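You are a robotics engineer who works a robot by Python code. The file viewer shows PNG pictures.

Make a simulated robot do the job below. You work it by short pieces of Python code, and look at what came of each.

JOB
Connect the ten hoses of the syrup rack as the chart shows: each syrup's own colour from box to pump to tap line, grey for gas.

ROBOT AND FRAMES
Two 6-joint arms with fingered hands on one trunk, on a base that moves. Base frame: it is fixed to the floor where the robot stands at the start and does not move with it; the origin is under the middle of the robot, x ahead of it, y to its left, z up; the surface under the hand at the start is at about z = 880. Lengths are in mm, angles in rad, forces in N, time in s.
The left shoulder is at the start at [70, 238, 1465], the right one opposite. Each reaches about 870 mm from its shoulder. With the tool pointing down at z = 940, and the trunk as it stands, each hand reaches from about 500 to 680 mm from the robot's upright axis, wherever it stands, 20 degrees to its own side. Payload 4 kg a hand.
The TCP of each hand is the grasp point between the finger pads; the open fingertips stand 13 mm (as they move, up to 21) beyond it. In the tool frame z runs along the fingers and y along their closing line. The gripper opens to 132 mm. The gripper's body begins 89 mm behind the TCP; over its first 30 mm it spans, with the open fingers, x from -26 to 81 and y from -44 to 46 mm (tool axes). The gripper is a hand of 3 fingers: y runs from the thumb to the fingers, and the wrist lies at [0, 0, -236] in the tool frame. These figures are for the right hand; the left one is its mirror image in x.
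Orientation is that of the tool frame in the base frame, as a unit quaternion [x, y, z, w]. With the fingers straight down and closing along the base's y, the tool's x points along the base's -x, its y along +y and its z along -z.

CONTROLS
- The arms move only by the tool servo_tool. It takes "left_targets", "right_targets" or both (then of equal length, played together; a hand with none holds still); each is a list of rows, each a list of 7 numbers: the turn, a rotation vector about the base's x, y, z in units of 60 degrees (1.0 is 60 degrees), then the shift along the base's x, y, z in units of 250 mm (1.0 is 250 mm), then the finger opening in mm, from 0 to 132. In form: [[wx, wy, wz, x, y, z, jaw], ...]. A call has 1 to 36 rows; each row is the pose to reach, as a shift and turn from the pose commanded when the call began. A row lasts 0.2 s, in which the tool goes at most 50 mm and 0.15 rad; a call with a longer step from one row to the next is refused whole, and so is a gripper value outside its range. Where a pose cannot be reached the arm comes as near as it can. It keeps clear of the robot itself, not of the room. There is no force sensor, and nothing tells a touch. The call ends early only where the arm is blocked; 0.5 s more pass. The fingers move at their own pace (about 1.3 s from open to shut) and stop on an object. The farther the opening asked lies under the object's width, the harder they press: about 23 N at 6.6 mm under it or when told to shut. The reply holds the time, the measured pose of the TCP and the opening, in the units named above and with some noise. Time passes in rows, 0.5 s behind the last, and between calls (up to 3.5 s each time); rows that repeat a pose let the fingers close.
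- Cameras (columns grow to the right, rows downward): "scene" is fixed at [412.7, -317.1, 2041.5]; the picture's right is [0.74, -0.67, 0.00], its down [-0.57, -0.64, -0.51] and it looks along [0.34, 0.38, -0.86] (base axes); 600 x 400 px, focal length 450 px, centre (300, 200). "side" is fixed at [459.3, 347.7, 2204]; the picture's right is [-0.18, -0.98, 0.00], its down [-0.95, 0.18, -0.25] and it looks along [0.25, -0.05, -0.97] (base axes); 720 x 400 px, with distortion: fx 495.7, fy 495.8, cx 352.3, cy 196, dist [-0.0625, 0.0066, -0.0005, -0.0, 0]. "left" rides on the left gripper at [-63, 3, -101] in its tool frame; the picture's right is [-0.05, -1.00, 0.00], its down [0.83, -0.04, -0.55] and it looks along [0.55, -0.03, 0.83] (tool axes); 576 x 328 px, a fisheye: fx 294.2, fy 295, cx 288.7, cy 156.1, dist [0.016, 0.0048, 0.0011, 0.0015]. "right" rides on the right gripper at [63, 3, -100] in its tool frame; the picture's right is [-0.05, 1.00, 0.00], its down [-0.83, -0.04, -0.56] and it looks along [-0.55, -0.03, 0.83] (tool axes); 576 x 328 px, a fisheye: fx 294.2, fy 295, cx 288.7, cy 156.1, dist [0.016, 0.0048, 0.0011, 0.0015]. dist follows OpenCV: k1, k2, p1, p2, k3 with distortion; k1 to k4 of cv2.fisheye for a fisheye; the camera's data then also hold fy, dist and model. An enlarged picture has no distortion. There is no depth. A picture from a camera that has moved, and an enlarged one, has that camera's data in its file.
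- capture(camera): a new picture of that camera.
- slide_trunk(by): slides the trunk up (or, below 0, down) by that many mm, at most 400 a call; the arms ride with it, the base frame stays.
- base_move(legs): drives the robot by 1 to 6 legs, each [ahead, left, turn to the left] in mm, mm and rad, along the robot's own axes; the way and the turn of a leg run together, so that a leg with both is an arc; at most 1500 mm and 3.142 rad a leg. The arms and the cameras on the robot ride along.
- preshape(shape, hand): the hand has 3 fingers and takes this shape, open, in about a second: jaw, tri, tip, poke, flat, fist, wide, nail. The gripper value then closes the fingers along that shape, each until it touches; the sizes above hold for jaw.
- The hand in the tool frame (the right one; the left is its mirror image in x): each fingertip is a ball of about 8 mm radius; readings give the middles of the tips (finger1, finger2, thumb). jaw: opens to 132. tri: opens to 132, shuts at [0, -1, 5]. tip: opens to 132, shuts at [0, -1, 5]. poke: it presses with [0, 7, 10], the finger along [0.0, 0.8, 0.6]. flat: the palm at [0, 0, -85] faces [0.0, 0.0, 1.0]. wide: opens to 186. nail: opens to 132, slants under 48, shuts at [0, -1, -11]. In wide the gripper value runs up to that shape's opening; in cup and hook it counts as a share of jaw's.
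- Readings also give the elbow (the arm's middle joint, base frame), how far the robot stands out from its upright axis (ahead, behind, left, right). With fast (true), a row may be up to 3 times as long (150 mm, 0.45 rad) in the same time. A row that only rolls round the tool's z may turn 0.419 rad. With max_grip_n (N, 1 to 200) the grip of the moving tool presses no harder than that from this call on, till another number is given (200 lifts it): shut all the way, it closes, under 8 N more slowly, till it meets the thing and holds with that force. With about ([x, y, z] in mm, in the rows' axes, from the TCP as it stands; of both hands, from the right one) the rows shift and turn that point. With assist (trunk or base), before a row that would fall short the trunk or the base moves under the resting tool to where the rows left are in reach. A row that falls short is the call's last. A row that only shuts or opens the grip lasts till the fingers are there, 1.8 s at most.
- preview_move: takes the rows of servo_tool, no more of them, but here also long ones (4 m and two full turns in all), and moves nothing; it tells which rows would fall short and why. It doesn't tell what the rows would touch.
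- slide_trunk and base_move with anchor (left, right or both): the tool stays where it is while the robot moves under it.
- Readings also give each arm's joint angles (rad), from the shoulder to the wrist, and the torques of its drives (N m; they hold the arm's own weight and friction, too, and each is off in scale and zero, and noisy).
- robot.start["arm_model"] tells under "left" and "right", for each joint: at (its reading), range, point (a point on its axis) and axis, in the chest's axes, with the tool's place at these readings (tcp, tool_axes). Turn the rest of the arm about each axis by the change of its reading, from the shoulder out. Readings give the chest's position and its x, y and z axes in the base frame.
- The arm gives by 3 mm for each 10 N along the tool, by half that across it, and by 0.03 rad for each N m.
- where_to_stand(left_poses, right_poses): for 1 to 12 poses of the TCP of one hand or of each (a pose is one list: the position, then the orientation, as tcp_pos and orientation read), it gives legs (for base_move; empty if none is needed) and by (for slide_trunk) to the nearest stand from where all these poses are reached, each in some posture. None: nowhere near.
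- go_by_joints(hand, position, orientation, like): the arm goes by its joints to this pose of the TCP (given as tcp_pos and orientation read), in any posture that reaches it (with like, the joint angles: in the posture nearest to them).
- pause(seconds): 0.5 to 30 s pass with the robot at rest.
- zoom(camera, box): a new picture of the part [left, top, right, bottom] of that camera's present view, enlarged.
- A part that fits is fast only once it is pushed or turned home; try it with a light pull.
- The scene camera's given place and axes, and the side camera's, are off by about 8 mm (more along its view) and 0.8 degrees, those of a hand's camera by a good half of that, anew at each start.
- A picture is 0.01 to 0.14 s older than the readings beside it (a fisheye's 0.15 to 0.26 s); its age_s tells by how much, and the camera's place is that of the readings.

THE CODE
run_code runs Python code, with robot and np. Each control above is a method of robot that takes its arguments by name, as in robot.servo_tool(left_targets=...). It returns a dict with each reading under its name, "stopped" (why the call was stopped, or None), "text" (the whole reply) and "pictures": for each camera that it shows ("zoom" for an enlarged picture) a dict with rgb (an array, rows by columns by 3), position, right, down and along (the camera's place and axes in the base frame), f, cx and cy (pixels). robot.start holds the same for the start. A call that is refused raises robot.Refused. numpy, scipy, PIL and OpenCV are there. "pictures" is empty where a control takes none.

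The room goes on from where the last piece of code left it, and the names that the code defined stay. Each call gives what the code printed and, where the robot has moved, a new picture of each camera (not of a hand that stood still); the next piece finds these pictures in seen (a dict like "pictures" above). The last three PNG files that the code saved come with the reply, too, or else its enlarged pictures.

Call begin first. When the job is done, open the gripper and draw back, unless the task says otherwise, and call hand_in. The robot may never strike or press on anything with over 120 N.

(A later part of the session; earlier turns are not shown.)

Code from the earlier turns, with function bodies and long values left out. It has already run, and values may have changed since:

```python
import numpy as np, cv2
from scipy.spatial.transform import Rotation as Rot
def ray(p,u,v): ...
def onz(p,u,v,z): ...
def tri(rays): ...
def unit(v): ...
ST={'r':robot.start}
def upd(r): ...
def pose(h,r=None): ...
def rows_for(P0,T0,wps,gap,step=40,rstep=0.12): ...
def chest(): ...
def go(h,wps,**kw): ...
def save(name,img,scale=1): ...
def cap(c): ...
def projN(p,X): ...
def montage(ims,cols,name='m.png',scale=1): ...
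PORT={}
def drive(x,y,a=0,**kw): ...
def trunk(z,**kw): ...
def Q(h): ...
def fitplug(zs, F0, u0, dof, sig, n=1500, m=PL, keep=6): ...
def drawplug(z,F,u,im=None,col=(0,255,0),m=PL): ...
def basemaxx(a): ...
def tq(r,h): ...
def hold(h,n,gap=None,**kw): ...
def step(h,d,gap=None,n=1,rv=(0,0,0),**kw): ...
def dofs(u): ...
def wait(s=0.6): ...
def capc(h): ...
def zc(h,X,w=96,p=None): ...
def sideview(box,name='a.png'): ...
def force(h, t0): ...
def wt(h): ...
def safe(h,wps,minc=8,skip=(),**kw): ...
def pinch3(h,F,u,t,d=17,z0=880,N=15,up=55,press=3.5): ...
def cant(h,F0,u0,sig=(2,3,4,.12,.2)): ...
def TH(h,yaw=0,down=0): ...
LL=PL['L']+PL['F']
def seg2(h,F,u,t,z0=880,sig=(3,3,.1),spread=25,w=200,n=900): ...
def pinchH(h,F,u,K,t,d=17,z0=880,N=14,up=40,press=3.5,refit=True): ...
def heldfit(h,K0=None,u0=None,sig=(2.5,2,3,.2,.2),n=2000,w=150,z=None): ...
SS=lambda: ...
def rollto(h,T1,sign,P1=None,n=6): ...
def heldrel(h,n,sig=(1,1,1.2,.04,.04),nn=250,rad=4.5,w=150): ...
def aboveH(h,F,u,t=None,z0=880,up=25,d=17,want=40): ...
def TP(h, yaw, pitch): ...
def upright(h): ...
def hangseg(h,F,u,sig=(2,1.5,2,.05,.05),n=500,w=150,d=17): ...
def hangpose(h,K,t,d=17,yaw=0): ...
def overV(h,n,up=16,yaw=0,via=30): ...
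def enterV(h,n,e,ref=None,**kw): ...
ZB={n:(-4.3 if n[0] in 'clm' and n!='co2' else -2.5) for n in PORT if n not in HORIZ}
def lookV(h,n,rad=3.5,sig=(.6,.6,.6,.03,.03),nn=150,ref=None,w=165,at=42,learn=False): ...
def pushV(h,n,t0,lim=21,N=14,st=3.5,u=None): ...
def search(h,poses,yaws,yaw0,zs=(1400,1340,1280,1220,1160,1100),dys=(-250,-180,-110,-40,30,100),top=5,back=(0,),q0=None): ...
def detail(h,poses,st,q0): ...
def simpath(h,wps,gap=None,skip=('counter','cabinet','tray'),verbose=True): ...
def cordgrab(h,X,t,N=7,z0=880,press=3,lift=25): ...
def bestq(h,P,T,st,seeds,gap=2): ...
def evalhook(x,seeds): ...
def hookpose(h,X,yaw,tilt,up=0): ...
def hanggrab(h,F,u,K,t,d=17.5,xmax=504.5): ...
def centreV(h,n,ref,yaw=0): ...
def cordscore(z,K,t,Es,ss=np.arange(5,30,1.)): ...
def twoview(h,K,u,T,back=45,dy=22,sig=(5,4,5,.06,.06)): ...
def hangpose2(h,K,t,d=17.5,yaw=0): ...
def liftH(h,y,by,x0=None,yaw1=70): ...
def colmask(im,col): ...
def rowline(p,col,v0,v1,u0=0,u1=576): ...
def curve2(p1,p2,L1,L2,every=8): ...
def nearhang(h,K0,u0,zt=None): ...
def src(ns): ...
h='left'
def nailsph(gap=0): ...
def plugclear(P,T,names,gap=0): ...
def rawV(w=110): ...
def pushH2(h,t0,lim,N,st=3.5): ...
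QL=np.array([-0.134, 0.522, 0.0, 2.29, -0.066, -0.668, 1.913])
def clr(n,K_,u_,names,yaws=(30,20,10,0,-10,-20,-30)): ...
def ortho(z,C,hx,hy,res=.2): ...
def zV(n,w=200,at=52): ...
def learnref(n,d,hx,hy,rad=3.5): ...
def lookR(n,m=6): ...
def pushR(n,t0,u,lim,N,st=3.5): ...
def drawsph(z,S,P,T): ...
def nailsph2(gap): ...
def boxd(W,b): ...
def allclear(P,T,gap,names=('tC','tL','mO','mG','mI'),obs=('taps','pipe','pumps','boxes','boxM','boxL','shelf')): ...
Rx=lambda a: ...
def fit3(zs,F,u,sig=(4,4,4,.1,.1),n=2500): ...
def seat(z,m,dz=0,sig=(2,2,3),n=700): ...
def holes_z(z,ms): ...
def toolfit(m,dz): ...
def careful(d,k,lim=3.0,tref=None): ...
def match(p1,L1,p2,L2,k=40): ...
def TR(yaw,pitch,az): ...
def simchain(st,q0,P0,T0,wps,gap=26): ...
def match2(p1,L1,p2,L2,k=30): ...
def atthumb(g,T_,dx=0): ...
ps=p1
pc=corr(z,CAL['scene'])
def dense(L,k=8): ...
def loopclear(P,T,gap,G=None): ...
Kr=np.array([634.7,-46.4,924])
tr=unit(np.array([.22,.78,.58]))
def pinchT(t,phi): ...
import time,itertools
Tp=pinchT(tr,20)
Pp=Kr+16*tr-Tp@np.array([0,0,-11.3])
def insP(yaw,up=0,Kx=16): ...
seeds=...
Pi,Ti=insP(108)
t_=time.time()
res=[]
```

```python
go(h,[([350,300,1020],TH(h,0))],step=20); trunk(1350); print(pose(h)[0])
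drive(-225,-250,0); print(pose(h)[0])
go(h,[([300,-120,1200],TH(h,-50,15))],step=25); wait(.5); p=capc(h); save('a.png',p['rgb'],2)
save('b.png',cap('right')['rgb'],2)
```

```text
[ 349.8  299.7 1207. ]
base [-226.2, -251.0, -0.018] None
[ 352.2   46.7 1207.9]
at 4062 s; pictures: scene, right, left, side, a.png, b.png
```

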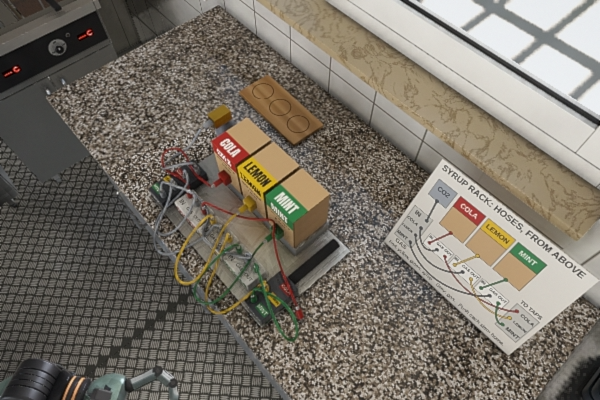

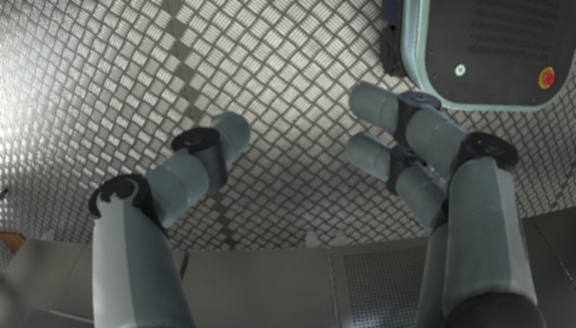

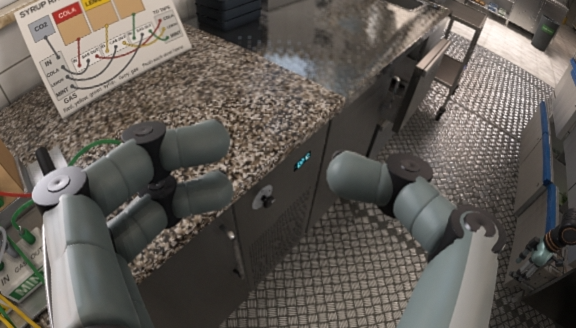

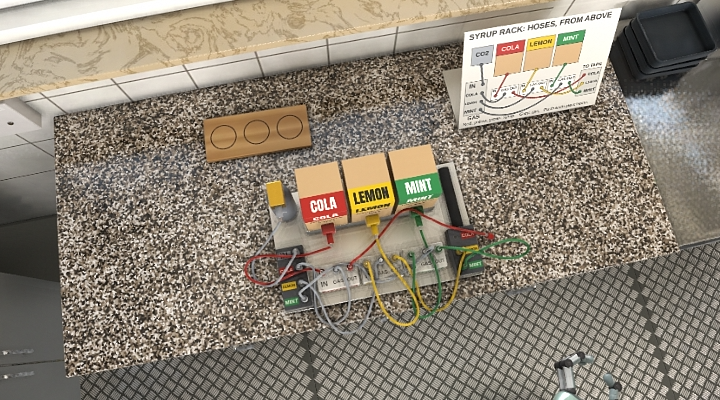

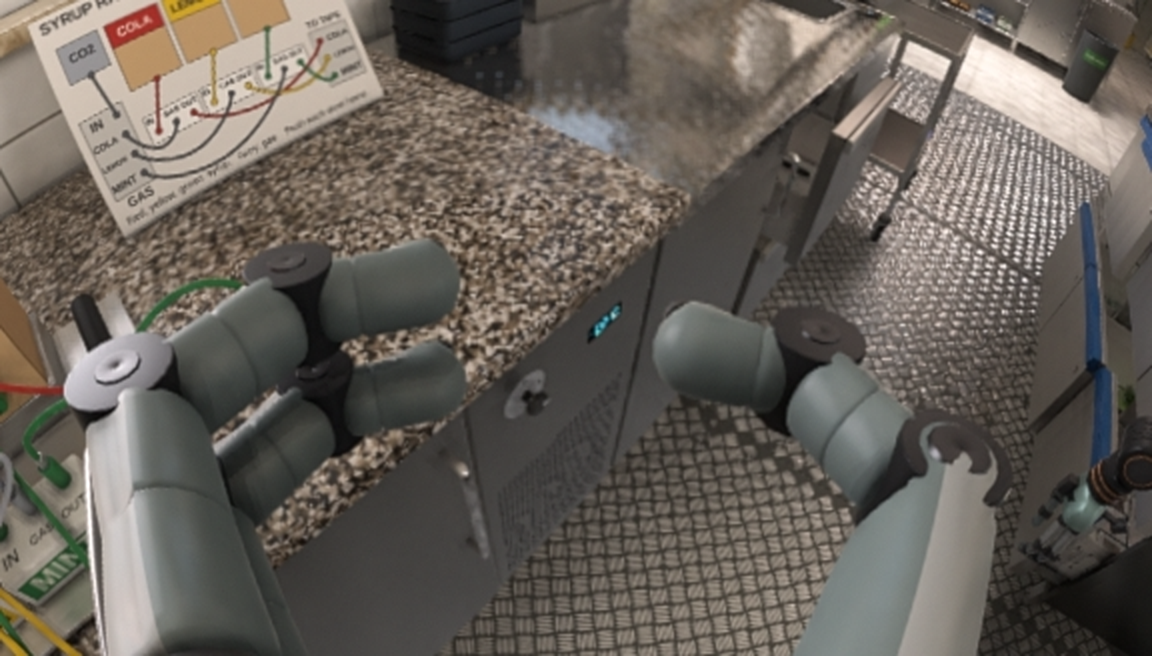

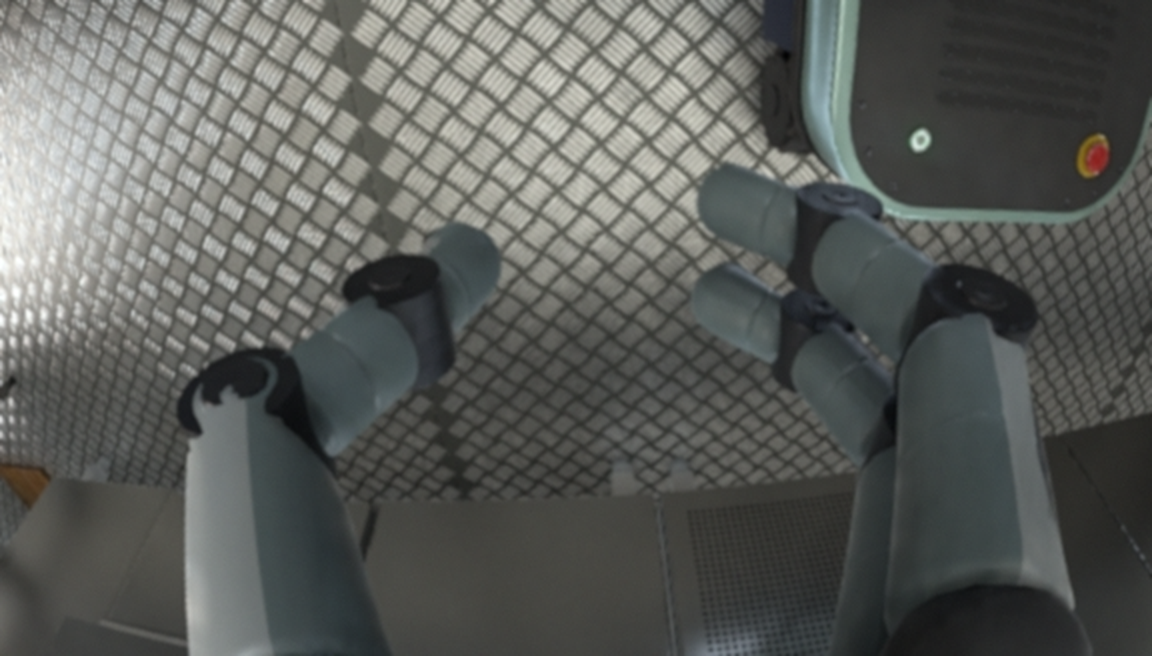

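```python
print('door',onz(p,400,131,100),onz(p,449,40,800),'cab',onz(p,372,155,100),'behind',onz(p,514,215,0),onz(p,548,102,880))
go(h,[([330,30,1220],TH(h,0,10))],step=25)
drive(-200,-610,0); print(pose(h)[0],Q(h))
Tw=TH(h,95,30); Pw=np.array([290,0,1200.])
C,A=chest(); b=bestq(h,Pw,Tw,(C[0],C[1],0,C[2]),[[.7,.3,0,1.3,2.3,1.7,-.4]]); print(b)
```

```text
door [  509.3 -1558.1   100. ] [  431.8 -1499.2   800. ] cab [  548.6 -1240.1   100. ] behind [ -432.5 -1580.2     0. ] [  -51.5 -1196.2   880. ]
base [-200.6, -599.2, -0.011] None
[ 355.9 -314.2 1224. ] [-0.   0.6  0.   2.5  0.1 -1.   2.1]
(np.float64(0.0), np.float64(0.0), (339.8, 'taps', [-0.0, -46.0, -38.0]), array([ 0.6,  0.5,  0. ,  1.7,  2.5,  2. , -0.6]))
at 4067 s; pictures: scene, right, left, side
```

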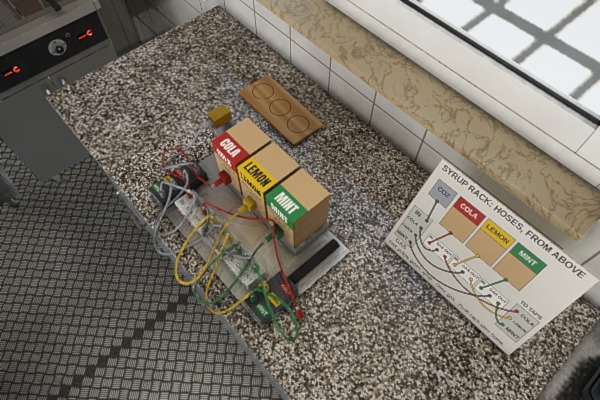

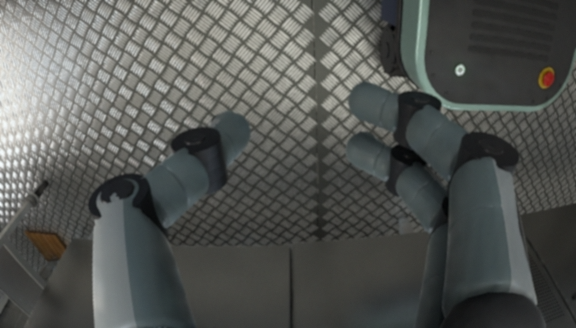

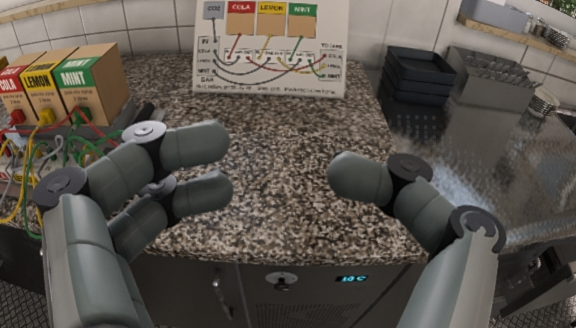

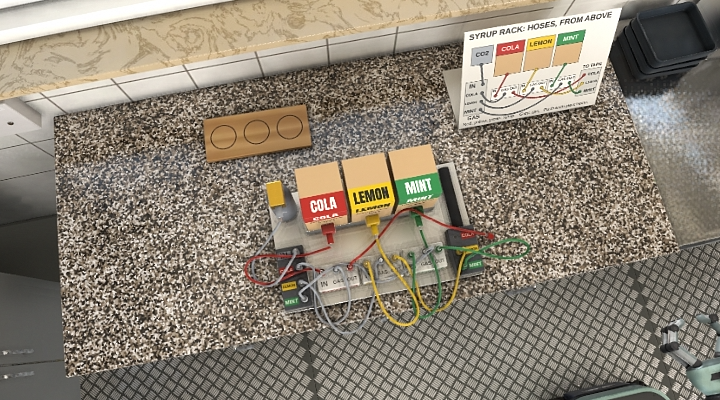

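```python
C,A=chest(); st=(C[0],C[1],0,C[2]); print(st)
for yaw,dn,Pw in [(80,10,(330,-30,1200)),(85,10,(350,0,1170)),(90,10,(380,30,1170)),(90,15,(380,30,1150))]:
    b=bestq(h,np.array(Pw,float),TH(h,yaw,dn),st,[[.7,.3,0,1.3,2.0,1.7,-.2]]); print(yaw,dn,Pw,b)
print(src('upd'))
```

```text
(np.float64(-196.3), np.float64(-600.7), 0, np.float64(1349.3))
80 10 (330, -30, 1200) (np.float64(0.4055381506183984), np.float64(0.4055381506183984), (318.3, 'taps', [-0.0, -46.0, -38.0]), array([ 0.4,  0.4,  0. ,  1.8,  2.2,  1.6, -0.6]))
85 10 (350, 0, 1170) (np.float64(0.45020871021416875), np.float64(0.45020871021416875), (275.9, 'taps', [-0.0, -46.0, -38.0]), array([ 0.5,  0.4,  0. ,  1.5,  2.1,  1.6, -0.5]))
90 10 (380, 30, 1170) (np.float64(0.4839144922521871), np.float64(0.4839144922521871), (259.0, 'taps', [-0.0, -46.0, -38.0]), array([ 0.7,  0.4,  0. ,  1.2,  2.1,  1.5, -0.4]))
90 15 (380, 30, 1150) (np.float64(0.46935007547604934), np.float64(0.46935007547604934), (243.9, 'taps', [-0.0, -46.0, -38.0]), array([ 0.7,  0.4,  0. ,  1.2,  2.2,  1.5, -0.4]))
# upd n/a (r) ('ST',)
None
at 4067 s; pictures: none, as the robot has not moved
```

```python
Pw=np.array([360,10,1190.]); Tw=TH(h,88,10)
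b=bestq(h,Pw,Tw,st,[[.7,.3,0,1.3,2.0,1.7,-.2]]); print(b)
r=robot.go_by_joints(hand=h,position=Pw.tolist(),orientation=Rot.from_matrix(Tw).as_quat().tolist(),like=[float(v) for v in b[3]]); upd(r); print(r['stopped'],r['text'][:300])
print(pose(h),Q(h))
```

```text
(np.float64(0.4349016947426372), np.float64(0.4349016947426372), (286.7, 'taps', [-0.0, -46.0, -38.0]), array([ 0.6,  0.4,  0. ,  1.4,  2.1,  1.6, -0.5]))
None clock: 4071.7
left_tcp_pos: [361.2, 12.0, 1188.8]
left_orientation: [-0.533, 0.551, 0.446, 0.461]
left_finger_gap: 35.6
left_shape: nail
left_fingertips: [[-12.1, 26.5, -11.5], [12.5, 25.9, -9.8], [0.0, -26.6, -11.9]]
left_joint angles: [0.559, 0.389, 0.0, 1.477, 2.126, 1.595, -0.473]
left_joint tor
(array([ 361.2,   12. , 1188.8]), array([[-0. , -1. ,  0. ],
       [-0.2,  0. ,  1. ],
       [-1. ,  0. , -0.2]])) [ 0.6  0.4  0.   1.5  2.1  1.6 -0.5]
at 4072 s; pictures: scene, left, side
```

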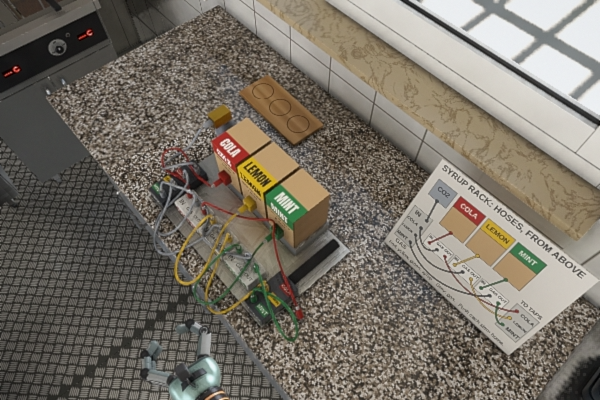

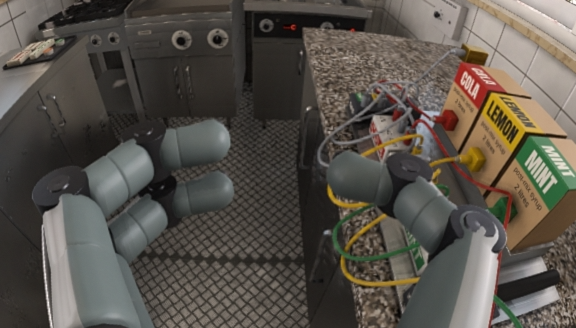

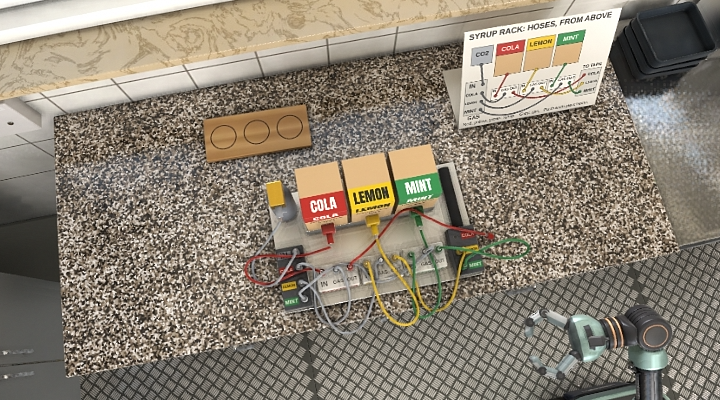

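```python
drive(-100,-610,8); print(pose(h)[0])
drive(130,-610,8); print(pose(h),ST['r']['left_elbow'],ST['r']['stands out'])
C,A=chest(); st=(C[0],C[1],8,C[2])
Tl=TH(h,100,30); Pl=np.array([650,-60,1085.])
q=simchain(st,Q(h),*pose(h),[([640,0,1160],TH(h,98,20)),(Pl,Tl)]); print(loopclear(Pl,Tl,36))
```

```text
base [-94.6, -609.8, 0.141] None
[ 368.8   73.8 1189.4]
base [132.1, -614.9, 0.141] None
(array([ 593.4,   77.1, 1189.3]), array([[ 0. , -1. , -0.1],
       [-0.2, -0.1,  1. ],
       [-1. , -0. , -0.2]])) [332.5, -217.0, 1113.5] [626.0, 268.0, 618.0, 489.0]
margin 0.19 jump 0.05 clear (104.7, 'boxes', [-0.0, -21.0, 4.0]) end [0.67, 0.07, 0.0, 1.26, 2.12, 1.76, -0.31]
(44.1, [12.0, 41.0, -17.0], [594.0, -76.0, 1031.0])
at 4076 s; pictures: scene, right, left, side
```

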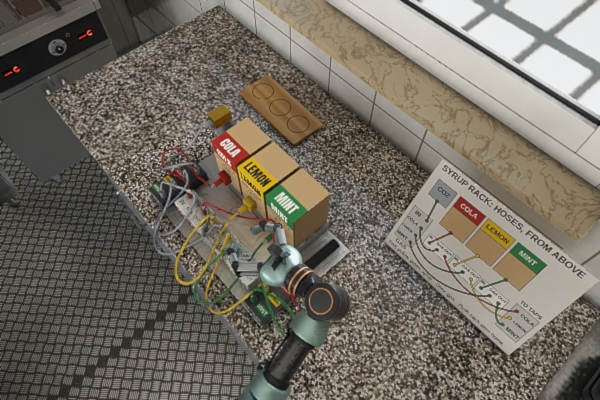

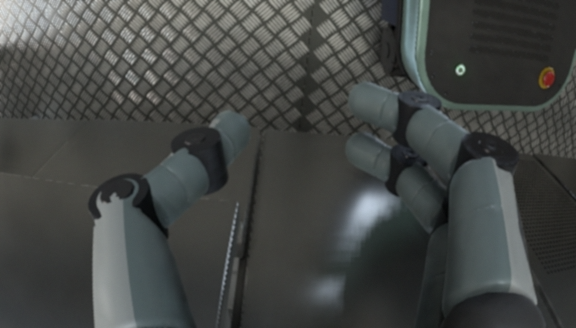

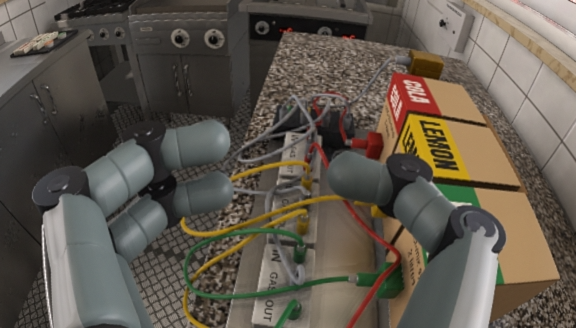

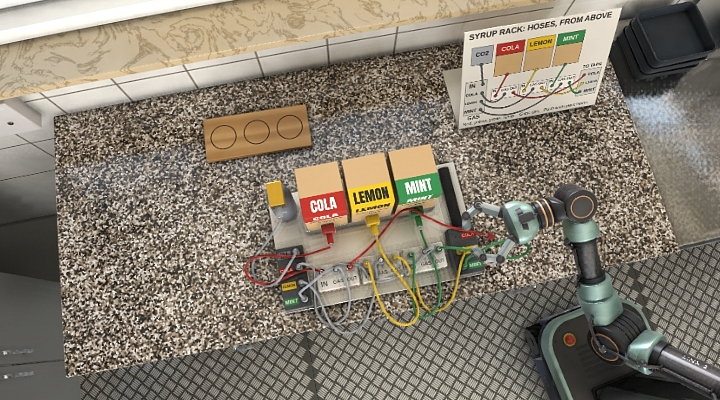

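```python
def wayclear(wps,gap,P0=None,T0=None):
    if P0 is None: P0,T0=pose(h)
    R=rows_for(np.array(P0,float),T0,[(np.array(p,float),t) for p,t in wps],gap,8,.05)
    return min((loopclear(P,T,gap)+(P.round(0).tolist(),) for P,T,g in R),key=lambda t:t[0])
PA=Pp-120*Tp[:,2]+[35,0,0]; PB=Pp-45*Tp[:,2]+[10,0,0]
wps=[([650,0,1160],TH(h,98,20)),([690,-80,1080],TH(h,102,35)),(PA,Tp)]
print(PA,PB)
q=simchain(st,Q(h),*pose(h),wps+[(PB,Tp),(Pp,Tp)]); print(wayclear(wps+[(PB,Tp),(Pp,Tp)],24))
if q is not None:
    go(h,wps,step=20,gap=24); wait(1); pA=capc(h); save('a.png',pA['rgb'],2); zA=zc(h,Kr+10*tr,130); save('b.png',zA['rgb']); print(pose(h)[0],Q(h))
```

```text
[ 692.9 -101.2 1016.4] [654.3 -54.7 959.1]
margin 0.15 jump 0.06 clear (-4.9, 'taps', [-12.0, 21.0, 4.0]) end [0.69, 0.22, 0.0, 0.89, 2.61, 1.59, -0.46]
(10.2, [-12.0, 54.0, -45.0], [594.0, -68.0, 1032.0], [654.0, -55.0, 959.0])
[ 692.9 -102.8 1015.9] [ 0.9  0.1  0.   0.9  2.5  1.8 -0.5]
at 4081 s; pictures: scene, left, side, a.png, b.png
```

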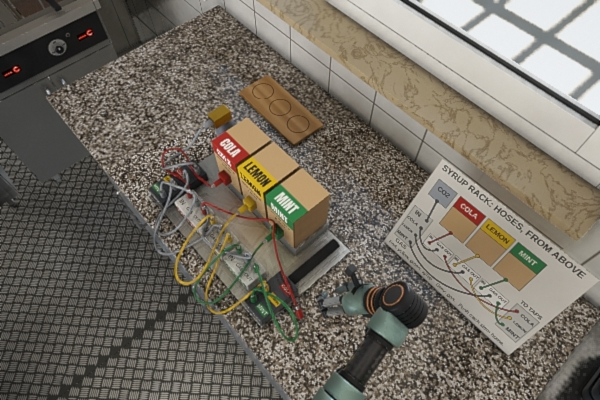

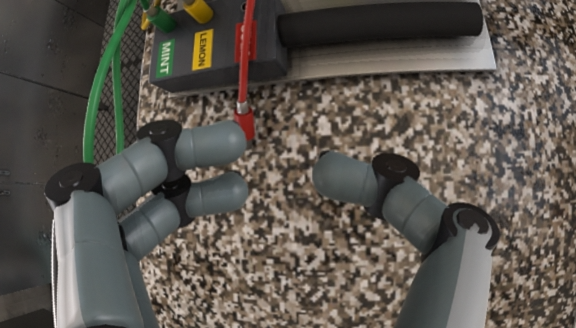

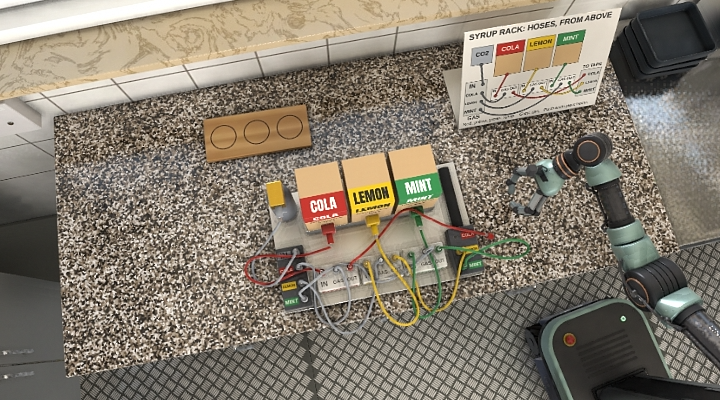

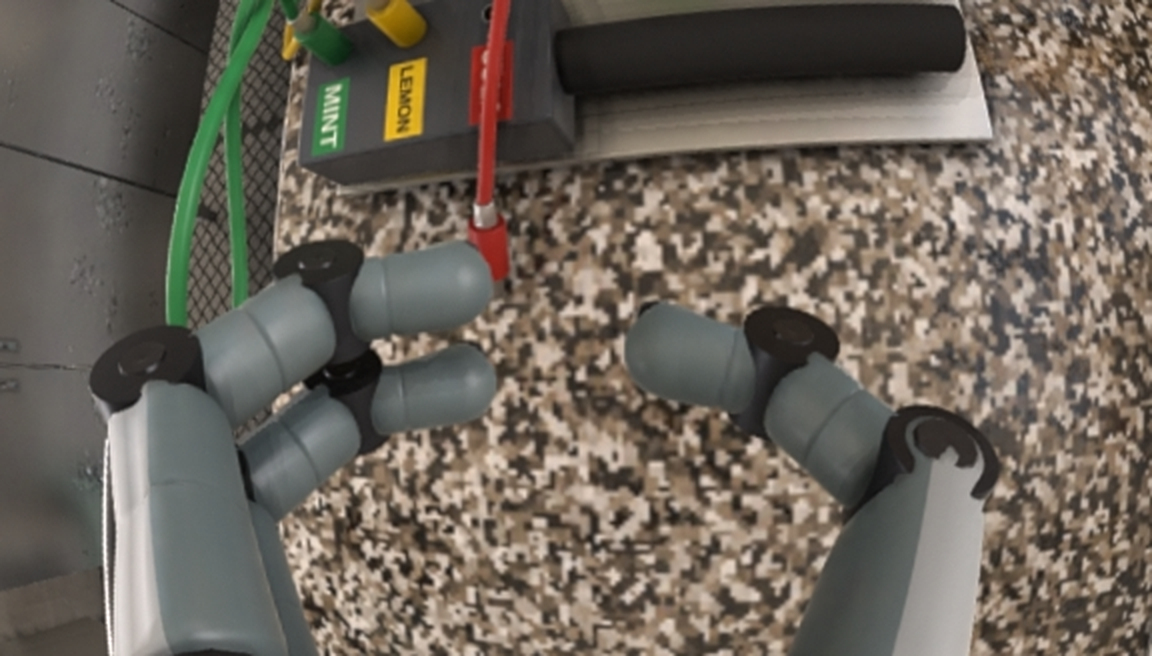

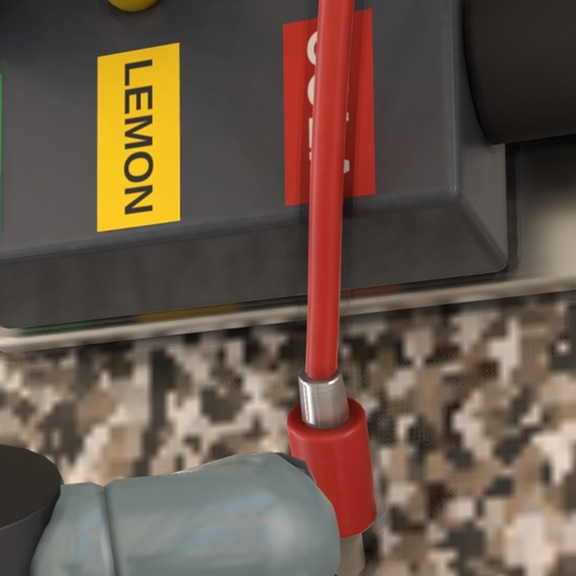

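```python
print(tri([ray(zA,321,378),ray(ps,333,195)]),tri([ray(zA,321,378),ray(pc,353,226)]))
RC=match(ps,[(320,192),(300,187),(275,183),(250,178)],zA,[(321,378),(324,300),(327,200),(332,100),(338,0)])
PB=Pp-70*Tp[:,2]+[14,0,0]; print(wayclear([(PB,Tp)],24))
go(h,[(PB,Tp)],step=10); wait(1); pB=capc(h); save('a.png',pB['rgb'],2); zB=zc(h,Kr+[0,-5,-5],150); 
u0=unit(np.array([-.2,-.65,-.73])); F,u,s=fitplug(zB,Kr+LL*u0,u0,dofs(u0),(5,5,7,.15,.15),n=4000,keep=6); K=F-LL*u; print(F,u.round(2).tolist(),s,'K',K,'tip',K+52*u); save('b.png',drawplug(zB,F,u)); print(LL)
```

```text
(array([635.2, -49.6, 918.2]), [0.09, 0.09]) (array([636.6, -47.7, 921.7]), [2.91, 2.91])
(320, 192) [637.6 -41.7 922.8] 0.01
(300, 187) [641.2 -29.7 929.9] 0.03
(275, 183) [644.9 -15.1 936.7] 0.01
(250, 178) [649.   -0.7 943.8] 0.05
(14.6, [12.0, 54.0, -45.0], [588.0, -96.0, 1023.0], [663.0, -70.0, 978.0])
[629.8 -73.  893.6] [-0.18, -0.67, -0.72] 0.456 K [636.3 -48.9 919.5] tip [626.9 -83.7 882. ]
36.0
at 4084 s; pictures: scene, left, side, a.png, b.png
```

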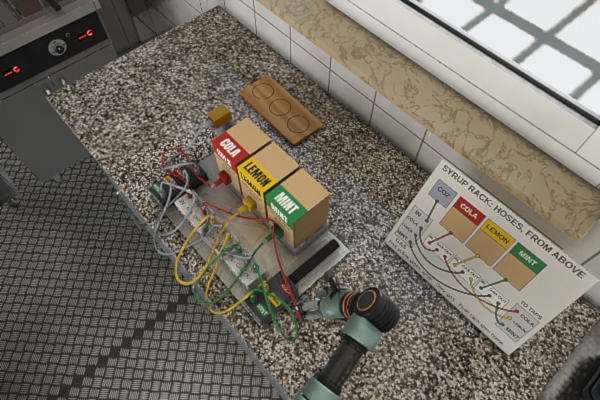

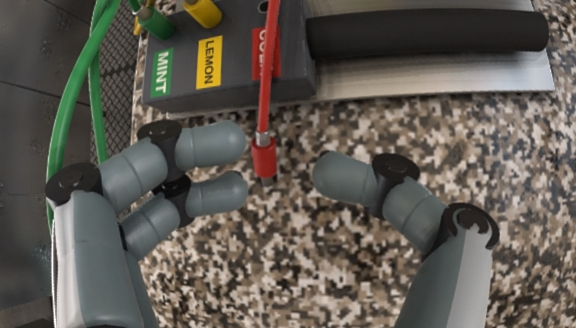

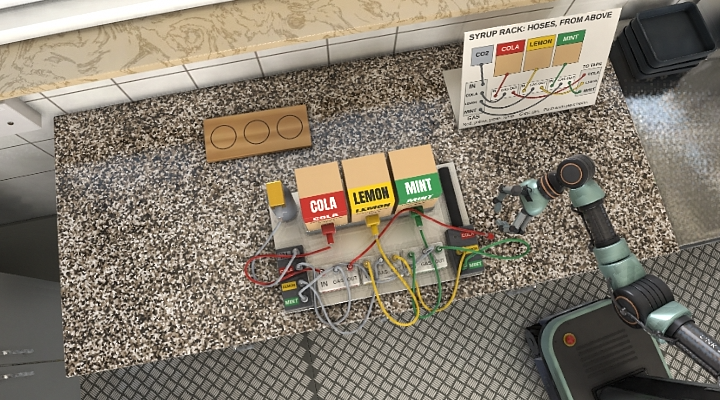

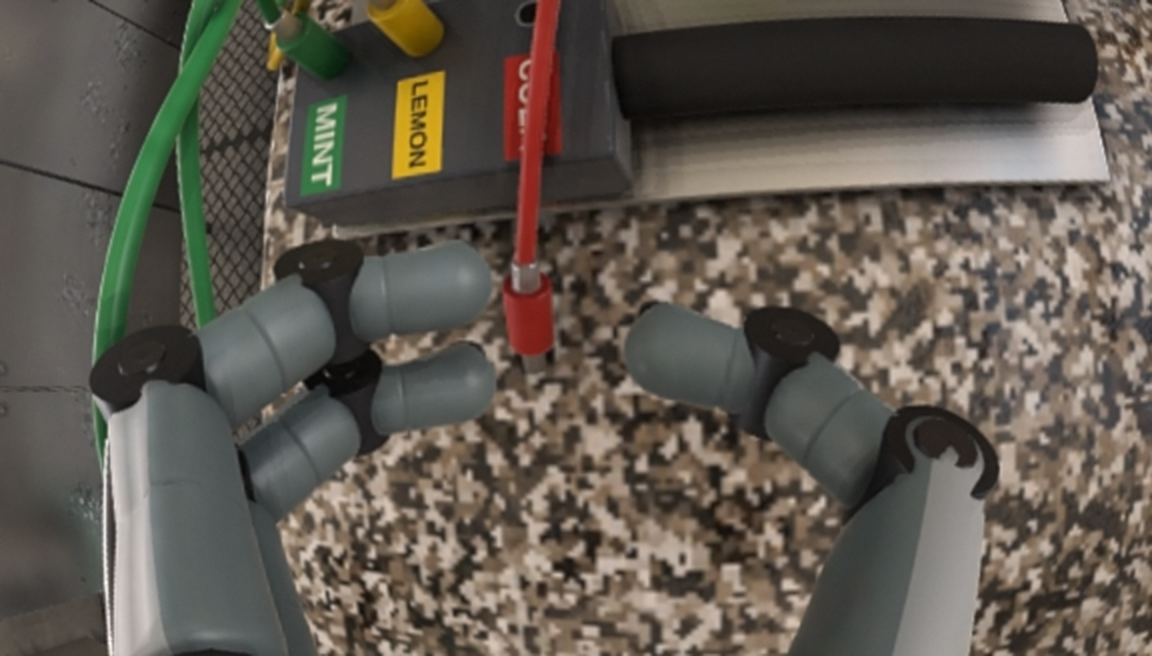

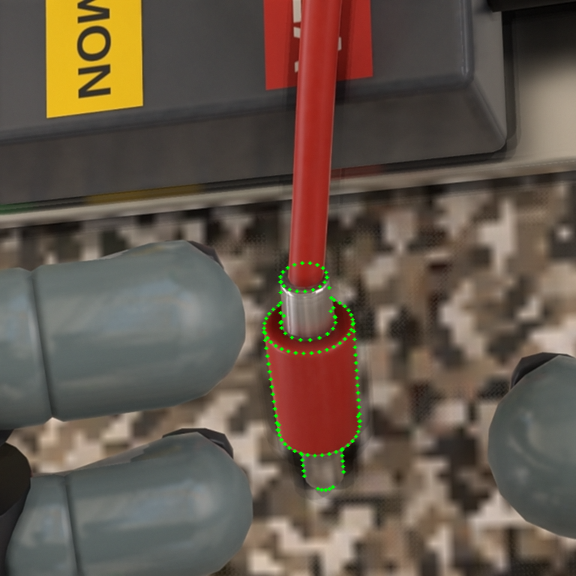

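```python
tr=unit(np.array([.25,.83,.49])); Kr=K.copy()
for phi in (10,15,20,25,30,35):
    T=pinchT(tr,phi); P=Kr+16*tr-T@np.array([0,0,-11.3]); b=bestq(h,P,T,st,[Q(h)],18)
    print(phi,T[:,2].round(2).tolist(),P,allclear(P,T,18,names=(),obs=('taps','counter')),allclear(P,T,0,names=(),obs=('taps',)),loopclear(P,T,18)[0],None if b is None else (round(b[1],2),b[3].round(2).tolist()))
```

```text
10 [-0.03, 0.51, -0.86] [640.  -29.8 917.7] {'taps': 1.3, 'counter': 34.9} {'taps': 2.0} 1.9 None
15 [-0.11, 0.53, -0.84] [639.  -29.6 917.9] {'taps': 2.6, 'counter': 32.9} {'taps': 3.0} 10.3 (np.float64(0.07), [0.65, 0.27, 0.0, 0.98, 2.79, 1.59, -0.54])
20 [-0.19, 0.54, -0.82] [638.1 -29.5 918.2] {'taps': 3.8, 'counter': 30.7} {'taps': 3.4} 19.1 (np.float64(0.15), [0.73, 0.24, 0.0, 0.82, 2.71, 1.6, -0.51])
25 [-0.28, 0.55, -0.79] [637.2 -29.4 918.5] {'taps': 5.0, 'counter': 28.1} {'taps': 3.9} 28.0 (np.float64(0.21), [0.84, 0.22, 0.0, 0.61, 2.64, 1.58, -0.47])
30 [-0.36, 0.55, -0.75] [636.3 -29.4 918.9] {'taps': 6.1, 'counter': 25.0} {'taps': 4.3} 31.9 None
35 [-0.43, 0.55, -0.71] [635.4 -29.4 919.4] {'taps': 7.3, 'counter': 22.0} {'taps': 4.7} 34.0 None
at 4084 s; pictures: none, as the robot has not moved
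```

```python
Tp=pinchT(tr,22)
def refit(sig,n):
    global F,u,K
    wait(.6); z=zc(h,F-26*u,150); F,u,s=fitplug(z,F,u,dofs(u),sig,n=n,keep=5); K=F-LL*u; P,T=z['tool']
    im=drawplug(z,F,u)
    for p in projN(z,K+np.arange(4,34,3.)[:,None]*tr): cv2.circle(im,(int(p[0]),int(p[1])),2,(0,255,255),-1)
    print('K',K,'tip',K+52*u,round(s,2),'tool',T.T@(K-P)); return im
def pp(K): return K+16*tr-Tp@np.array([0,0,-11.3])
go(h,[(pp(K)-32*Tp[:,2],Tp)],step=8,gap=20); i1=refit((3,3,4,.08,.08),1500)
go(h,[(pp(K)-12*Tp[:,2],Tp)],step=6); i2=refit((2,2,2,.05,.05),800)
montage([i1,i2],2,'a.png'); print(Q(h))
```

```text
K [635.2 -48.8 920.6] tip [625.6 -83.  882.7] 0.45 tool [17.2 -0.3 18.9]
K [635.1 -48.5 920.3] tip [625.6 -82.8 882.4] 0.45 tool [15.1 -0.3  2.5]
[ 0.7  0.2  0.   0.9  2.7  1.7 -0.5]
at 4088 s; pictures: scene, left, side, a.png
```

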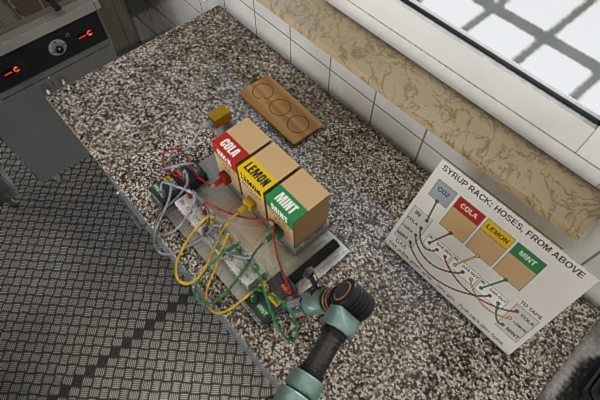

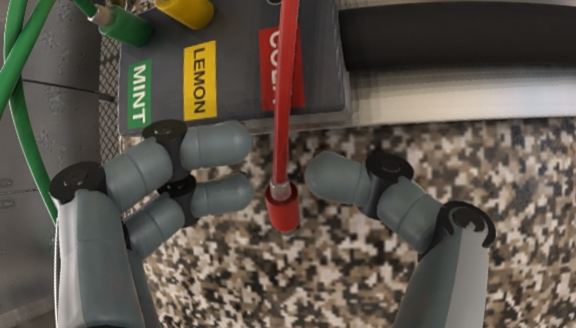

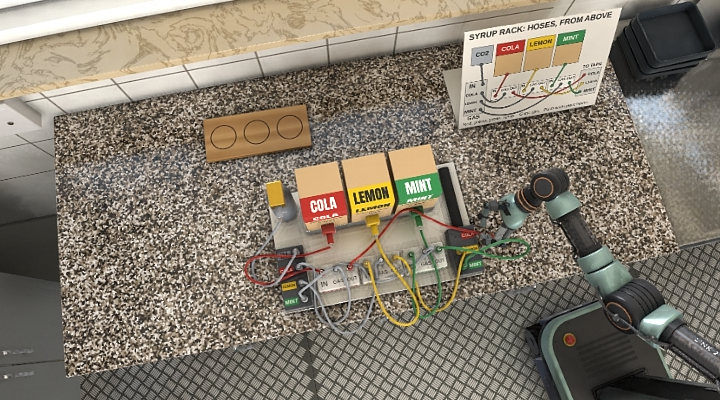

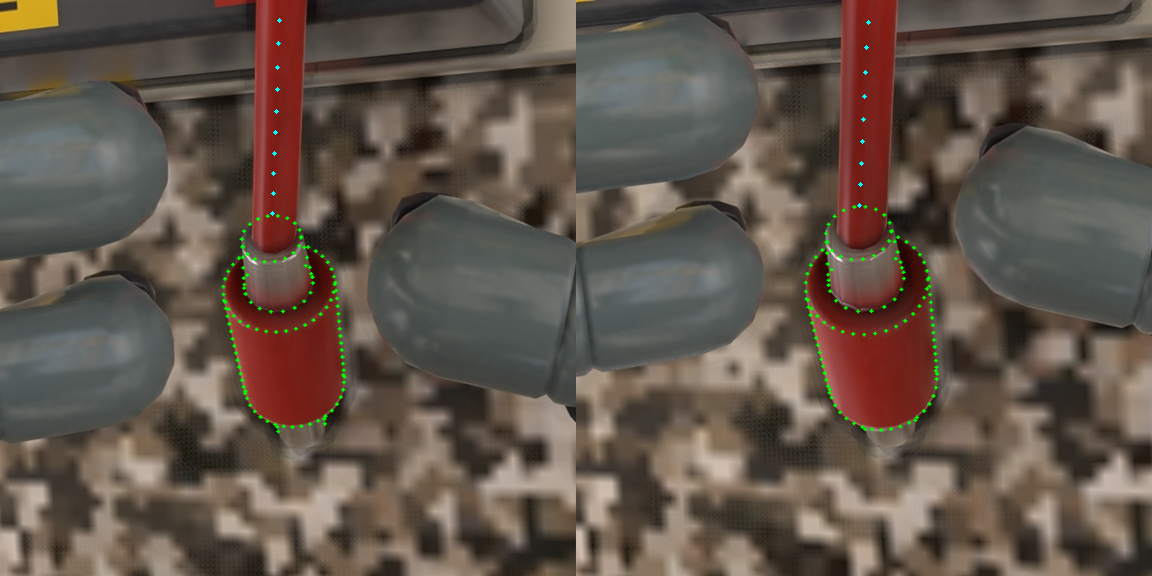

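```python
t0=tq(ST['r'],h)
step(h,Tp@np.array([-.9,-.3,9]),n=3); i1=refit((1.5,1.5,1.5,.04,.04),500); print(force(h,t0))
P,T=pose(h); Kt=T.T@(K-P); d=Kt-[16,0,-11.5]; print(d); step(h,Tp@np.clip(d,-7,7),n=3); i2=refit((1.5,1.5,1.5,.04,.04),500); print(force(h,t0))
montage([i1,i2],2,'a.png')
```

```text
K [635.4 -49.4 920.3] tip [625.9 -83.8 882.5] 0.44 tool [16.7  1.  -5.7]
[ 0.2 -0.6  0.3]
[0.7 1.  5.8]
K [634.8 -48.8 921. ] tip [625.4 -83.2 883.2] 0.42 tool [ 16.7   0.5 -11.2]
[ 0.3  0.2 -0.5]
at 4091 s; pictures: scene, left, side, a.png
```

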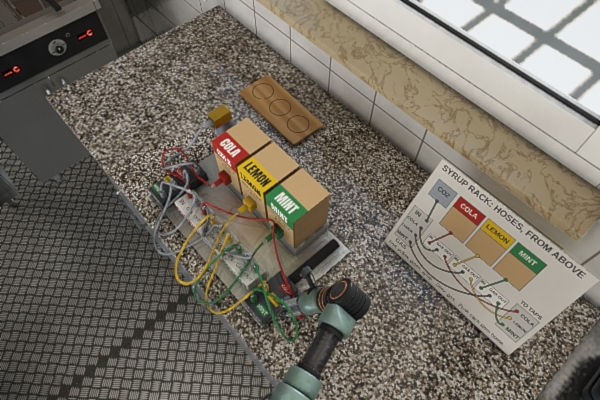

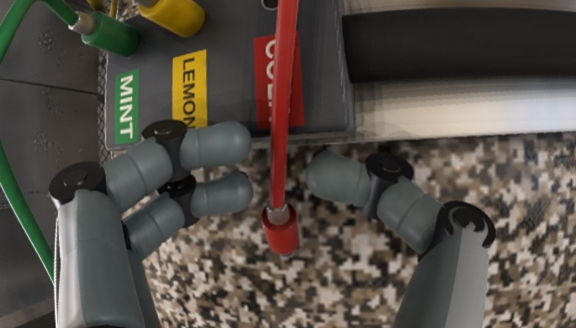

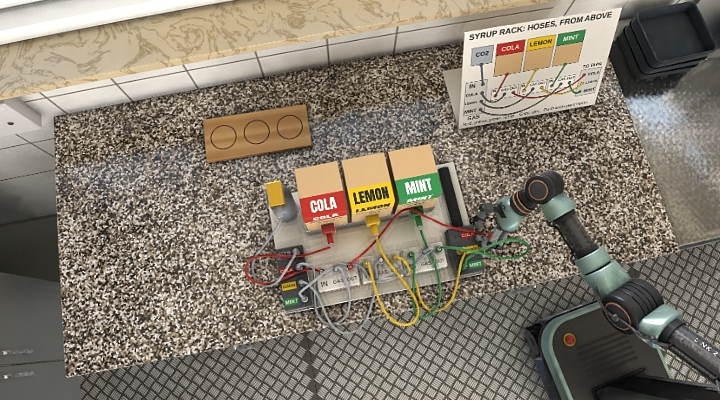

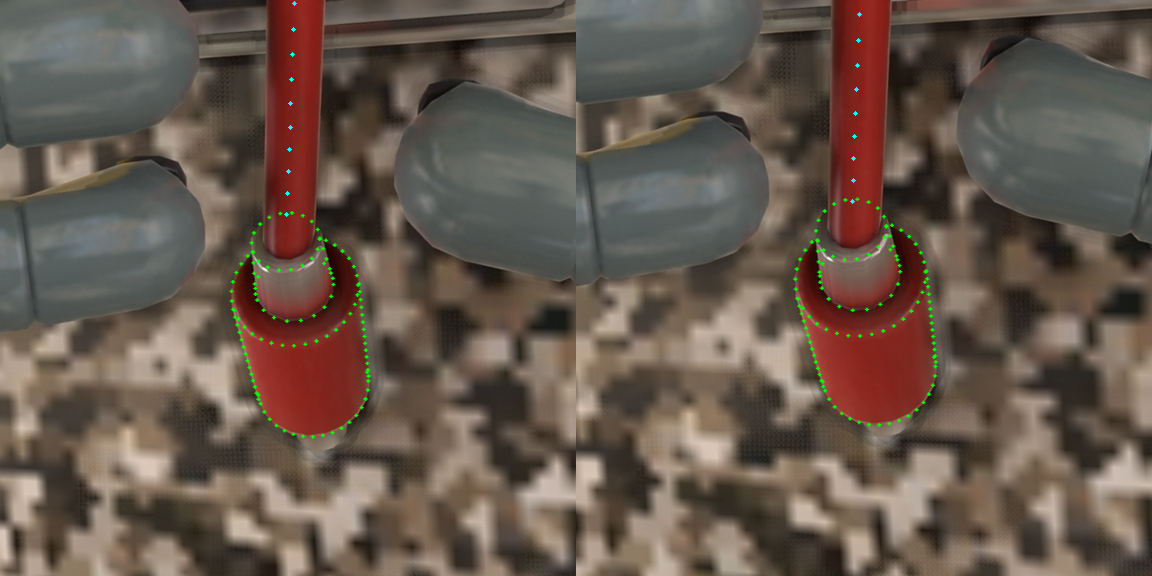

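```python
r=hold(h,7,gap=0,max_grip_n=14); print(r['left_fingertips'],force(h,t0)); i0=cap('left')['rgb']
step(h,[2,-2,15],n=3); print(force(h,t0)); i1=cap('left')['rgb']
r=step(h,[6,2,30],n=4); wait(1); print(r['left_fingertips'],pose(h)[0],force(h,t0)); i2=cap('left')['rgb']
montage([i0,i1,i2],2,'a.png'); sideview([400,195,550,285],'c.png')
```

```text
[[-12.1, 9.2, -11.7], [11.7, 6.3, -9.7], [0.3, -9.6, -11.8]] [-0.5 -1.1  1.5]
[ 0.1 -0.5 -0.1]
[[-12.1, 9.2, -11.7], [11.7, 6.3, -9.7], [0.3, -9.6, -11.8]] [644.6 -27.1 963.8] [-0.1  0.1 -0.9]
at 4099 s; pictures: scene, left, side, a.png, c.png
```

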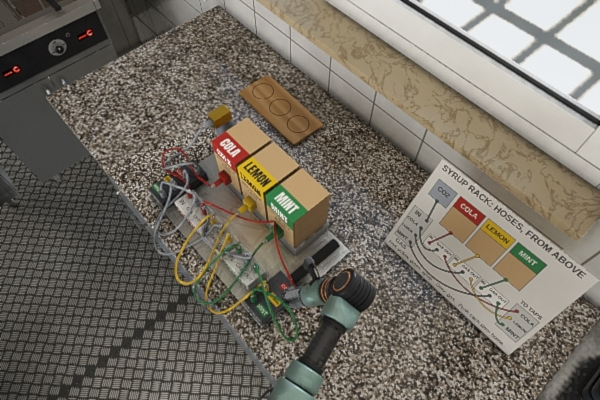

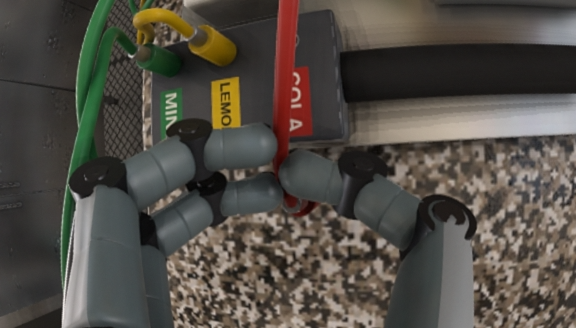

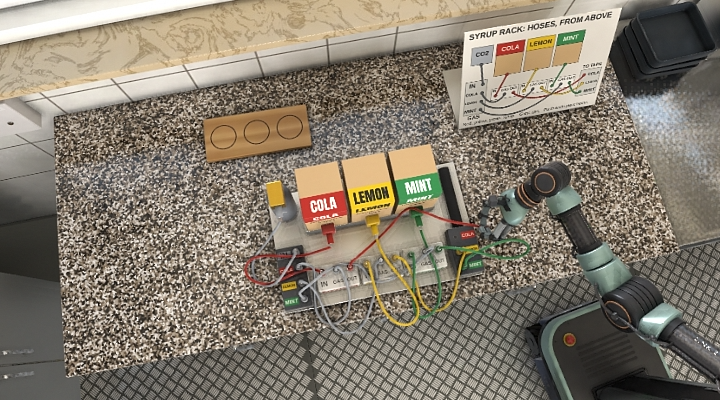

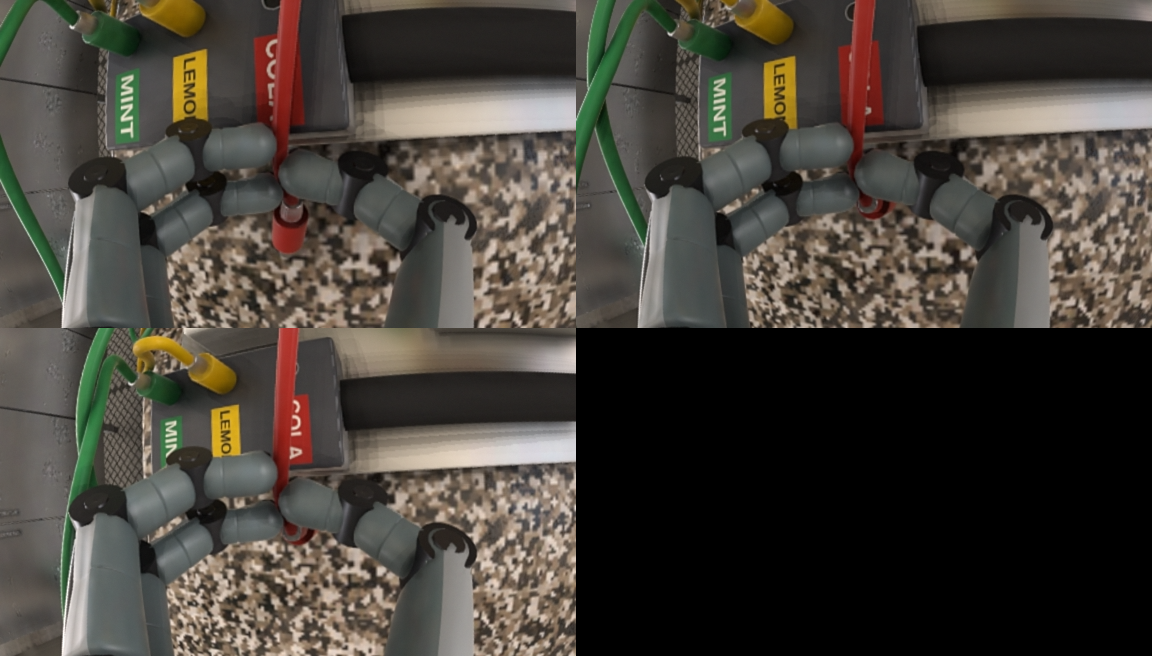

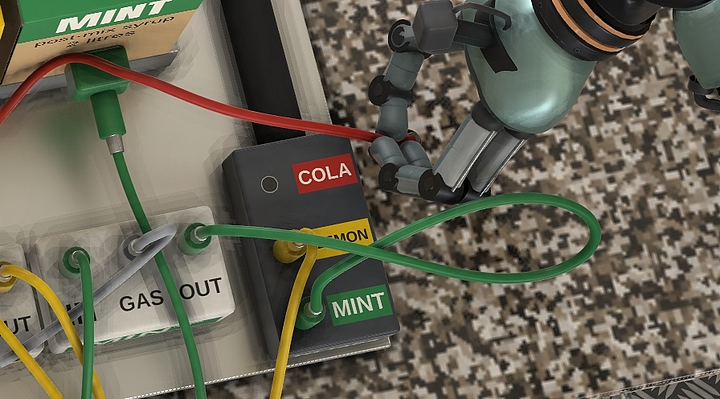

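```python
P0,T0=pose(h)
W1=[([655,-15,1000],Tp),([650,10,1025],TH(h,103,25))]
W2=[([640,35,1040],TH(h,106,0))]
Pi,Ti=insP(108); print(wayclear(W1+W2+[(Pi+[0,0,45],Ti),(Pi,Ti)],0))
for tz in (1350,1300,1250):
    print(tz); q=simchain((st[0],st[1],8,tz),Q(h),P0,T0,W1,0)
for tz in (1350,1300,1250,1200,1150):
    print('b',tz); q=simchain((st[0],st[1],8,tz),[.7,.2,0,1,2.2,1.6,-.3],*W1[-1],W2+[(Pi+[0,0,45],Ti),(Pi-[0,0,8],Ti)],0)
```

```text
(-6.3, [-12.0, 48.0, -45.0], [589.0, -14.0, 1017.0], [629.0, 42.0, 1003.0])
1350
margin 0.19 jump 0.08 clear (37.0, 'taps', [-0.0, -8.0, 4.0]) end [0.74, 0.17, 0.0, 0.88, 2.13, 1.57, -0.06]
1300
margin 0.17 jump 0.07 clear (37.0, 'taps', [-0.0, -8.0, 4.0]) end [0.75, 0.18, 0.0, 1.02, 2.14, 1.65, -0.19]
1250
margin 0.08 jump 0.06 clear (37.0, 'taps', [-0.0, -8.0, 4.0]) end [0.78, 0.19, 0.0, 1.12, 2.13, 1.71, -0.31]
b 1350
no IK at [ 640.   35. 1040.]
b 1300
no IK at [629.   42.5 990.6]
b 1250
margin 0.11 jump 0.13 clear (18.4, 'taps', [12.0, 45.0, -38.0]) end [0.85, 0.18, 0.0, 0.51, 1.69, 1.59, 0.2]
b 1200
margin 0.28 jump 0.07 clear (18.4, 'taps', [12.0, 45.0, -38.0]) end [0.78, 0.19, 0.0, 0.79, 1.71, 1.61, -0.01]
b 1150
margin 0.24 jump 0.07 clear (18.4, 'taps', [12.0, 45.0, -38.0]) end [0.78, 0.2, 0.0, 0.95, 1.71, 1.62, -0.17]
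at 4099 s; pictures: none, as the robot has not moved
```

```python
go(h,W1,step=12); wait(.5); print(pose(h)[0],Q(h))
for yaw in (108,114,120):
    Pi,Ti=insP(yaw)
    for bx in (st[0],st[0]+35):
        for tz in (1200,1150):
            b=bestq(h,Pi,Ti,(bx,st[1],8,tz),[[.78,.2,0,.9,1.7,1.6,0]]); print(yaw,round(bx),tz,None if b is None else (round(b[1],2),b[3].round(2).tolist()),end=' | ')
    print([loopclear(Pi+[0,0,up],Ti,0)[0] for up in (0,10,20,30,45)])
sideview([400,195,550,285],'c.png')
```

```text
[ 648.6    8.4 1024.6] [ 0.7  0.2  0.   0.9  2.1  1.6 -0.1]
108 135 1200 (np.float64(0.31), [0.78, 0.19, 0.0, 0.82, 1.71, 1.61, -0.04]) | 108 135 1150 (np.float64(0.33), [0.78, 0.21, 0.0, 0.97, 1.71, 1.63, -0.19]) | 108 170 1200 (np.float64(0.35), [0.62, 0.23, 0.0, 1.08, 1.75, 1.64, -0.14]) | 108 170 1150 (np.float64(0.36), [0.65, 0.24, 0.0, 1.19, 1.75, 1.65, -0.28]) | [8.5, 0.9, -5.6, -5.9, -6.0]
114 135 1200 (np.float64(0.13), [0.94, 0.19, 0.0, 0.53, 1.69, 1.69, 0.09]) | 114 135 1150 (np.float64(0.3), [0.9, 0.2, 0.0, 0.75, 1.68, 1.71, -0.1]) | 114 170 1200 (np.float64(0.29), [0.73, 0.22, 0.0, 0.9, 1.72, 1.71, -0.07]) | 114 170 1150 (np.float64(0.28), [0.74, 0.23, 0.0, 1.04, 1.71, 1.73, -0.22]) | [11.9, 5.3, -0.6, -2.2, -1.0]
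120 135 1200 None | 120 135 1150 (np.float64(-0.02), [1.1, 0.19, 0.0, 0.38, 1.67, 1.78, 0.08]) | 120 170 1200 (np.float64(0.22), [0.86, 0.21, 0.0, 0.67, 1.72, 1.79, 0.03]) | 120 170 1150 (np.float64(0.2), [0.85, 0.23, 0.0, 0.85, 1.69, 1.8, -0.14]) | [15.5, 9.7, 4.8, 2.6, 4.4]
at 4103 s; pictures: scene, left, side, c.png
```

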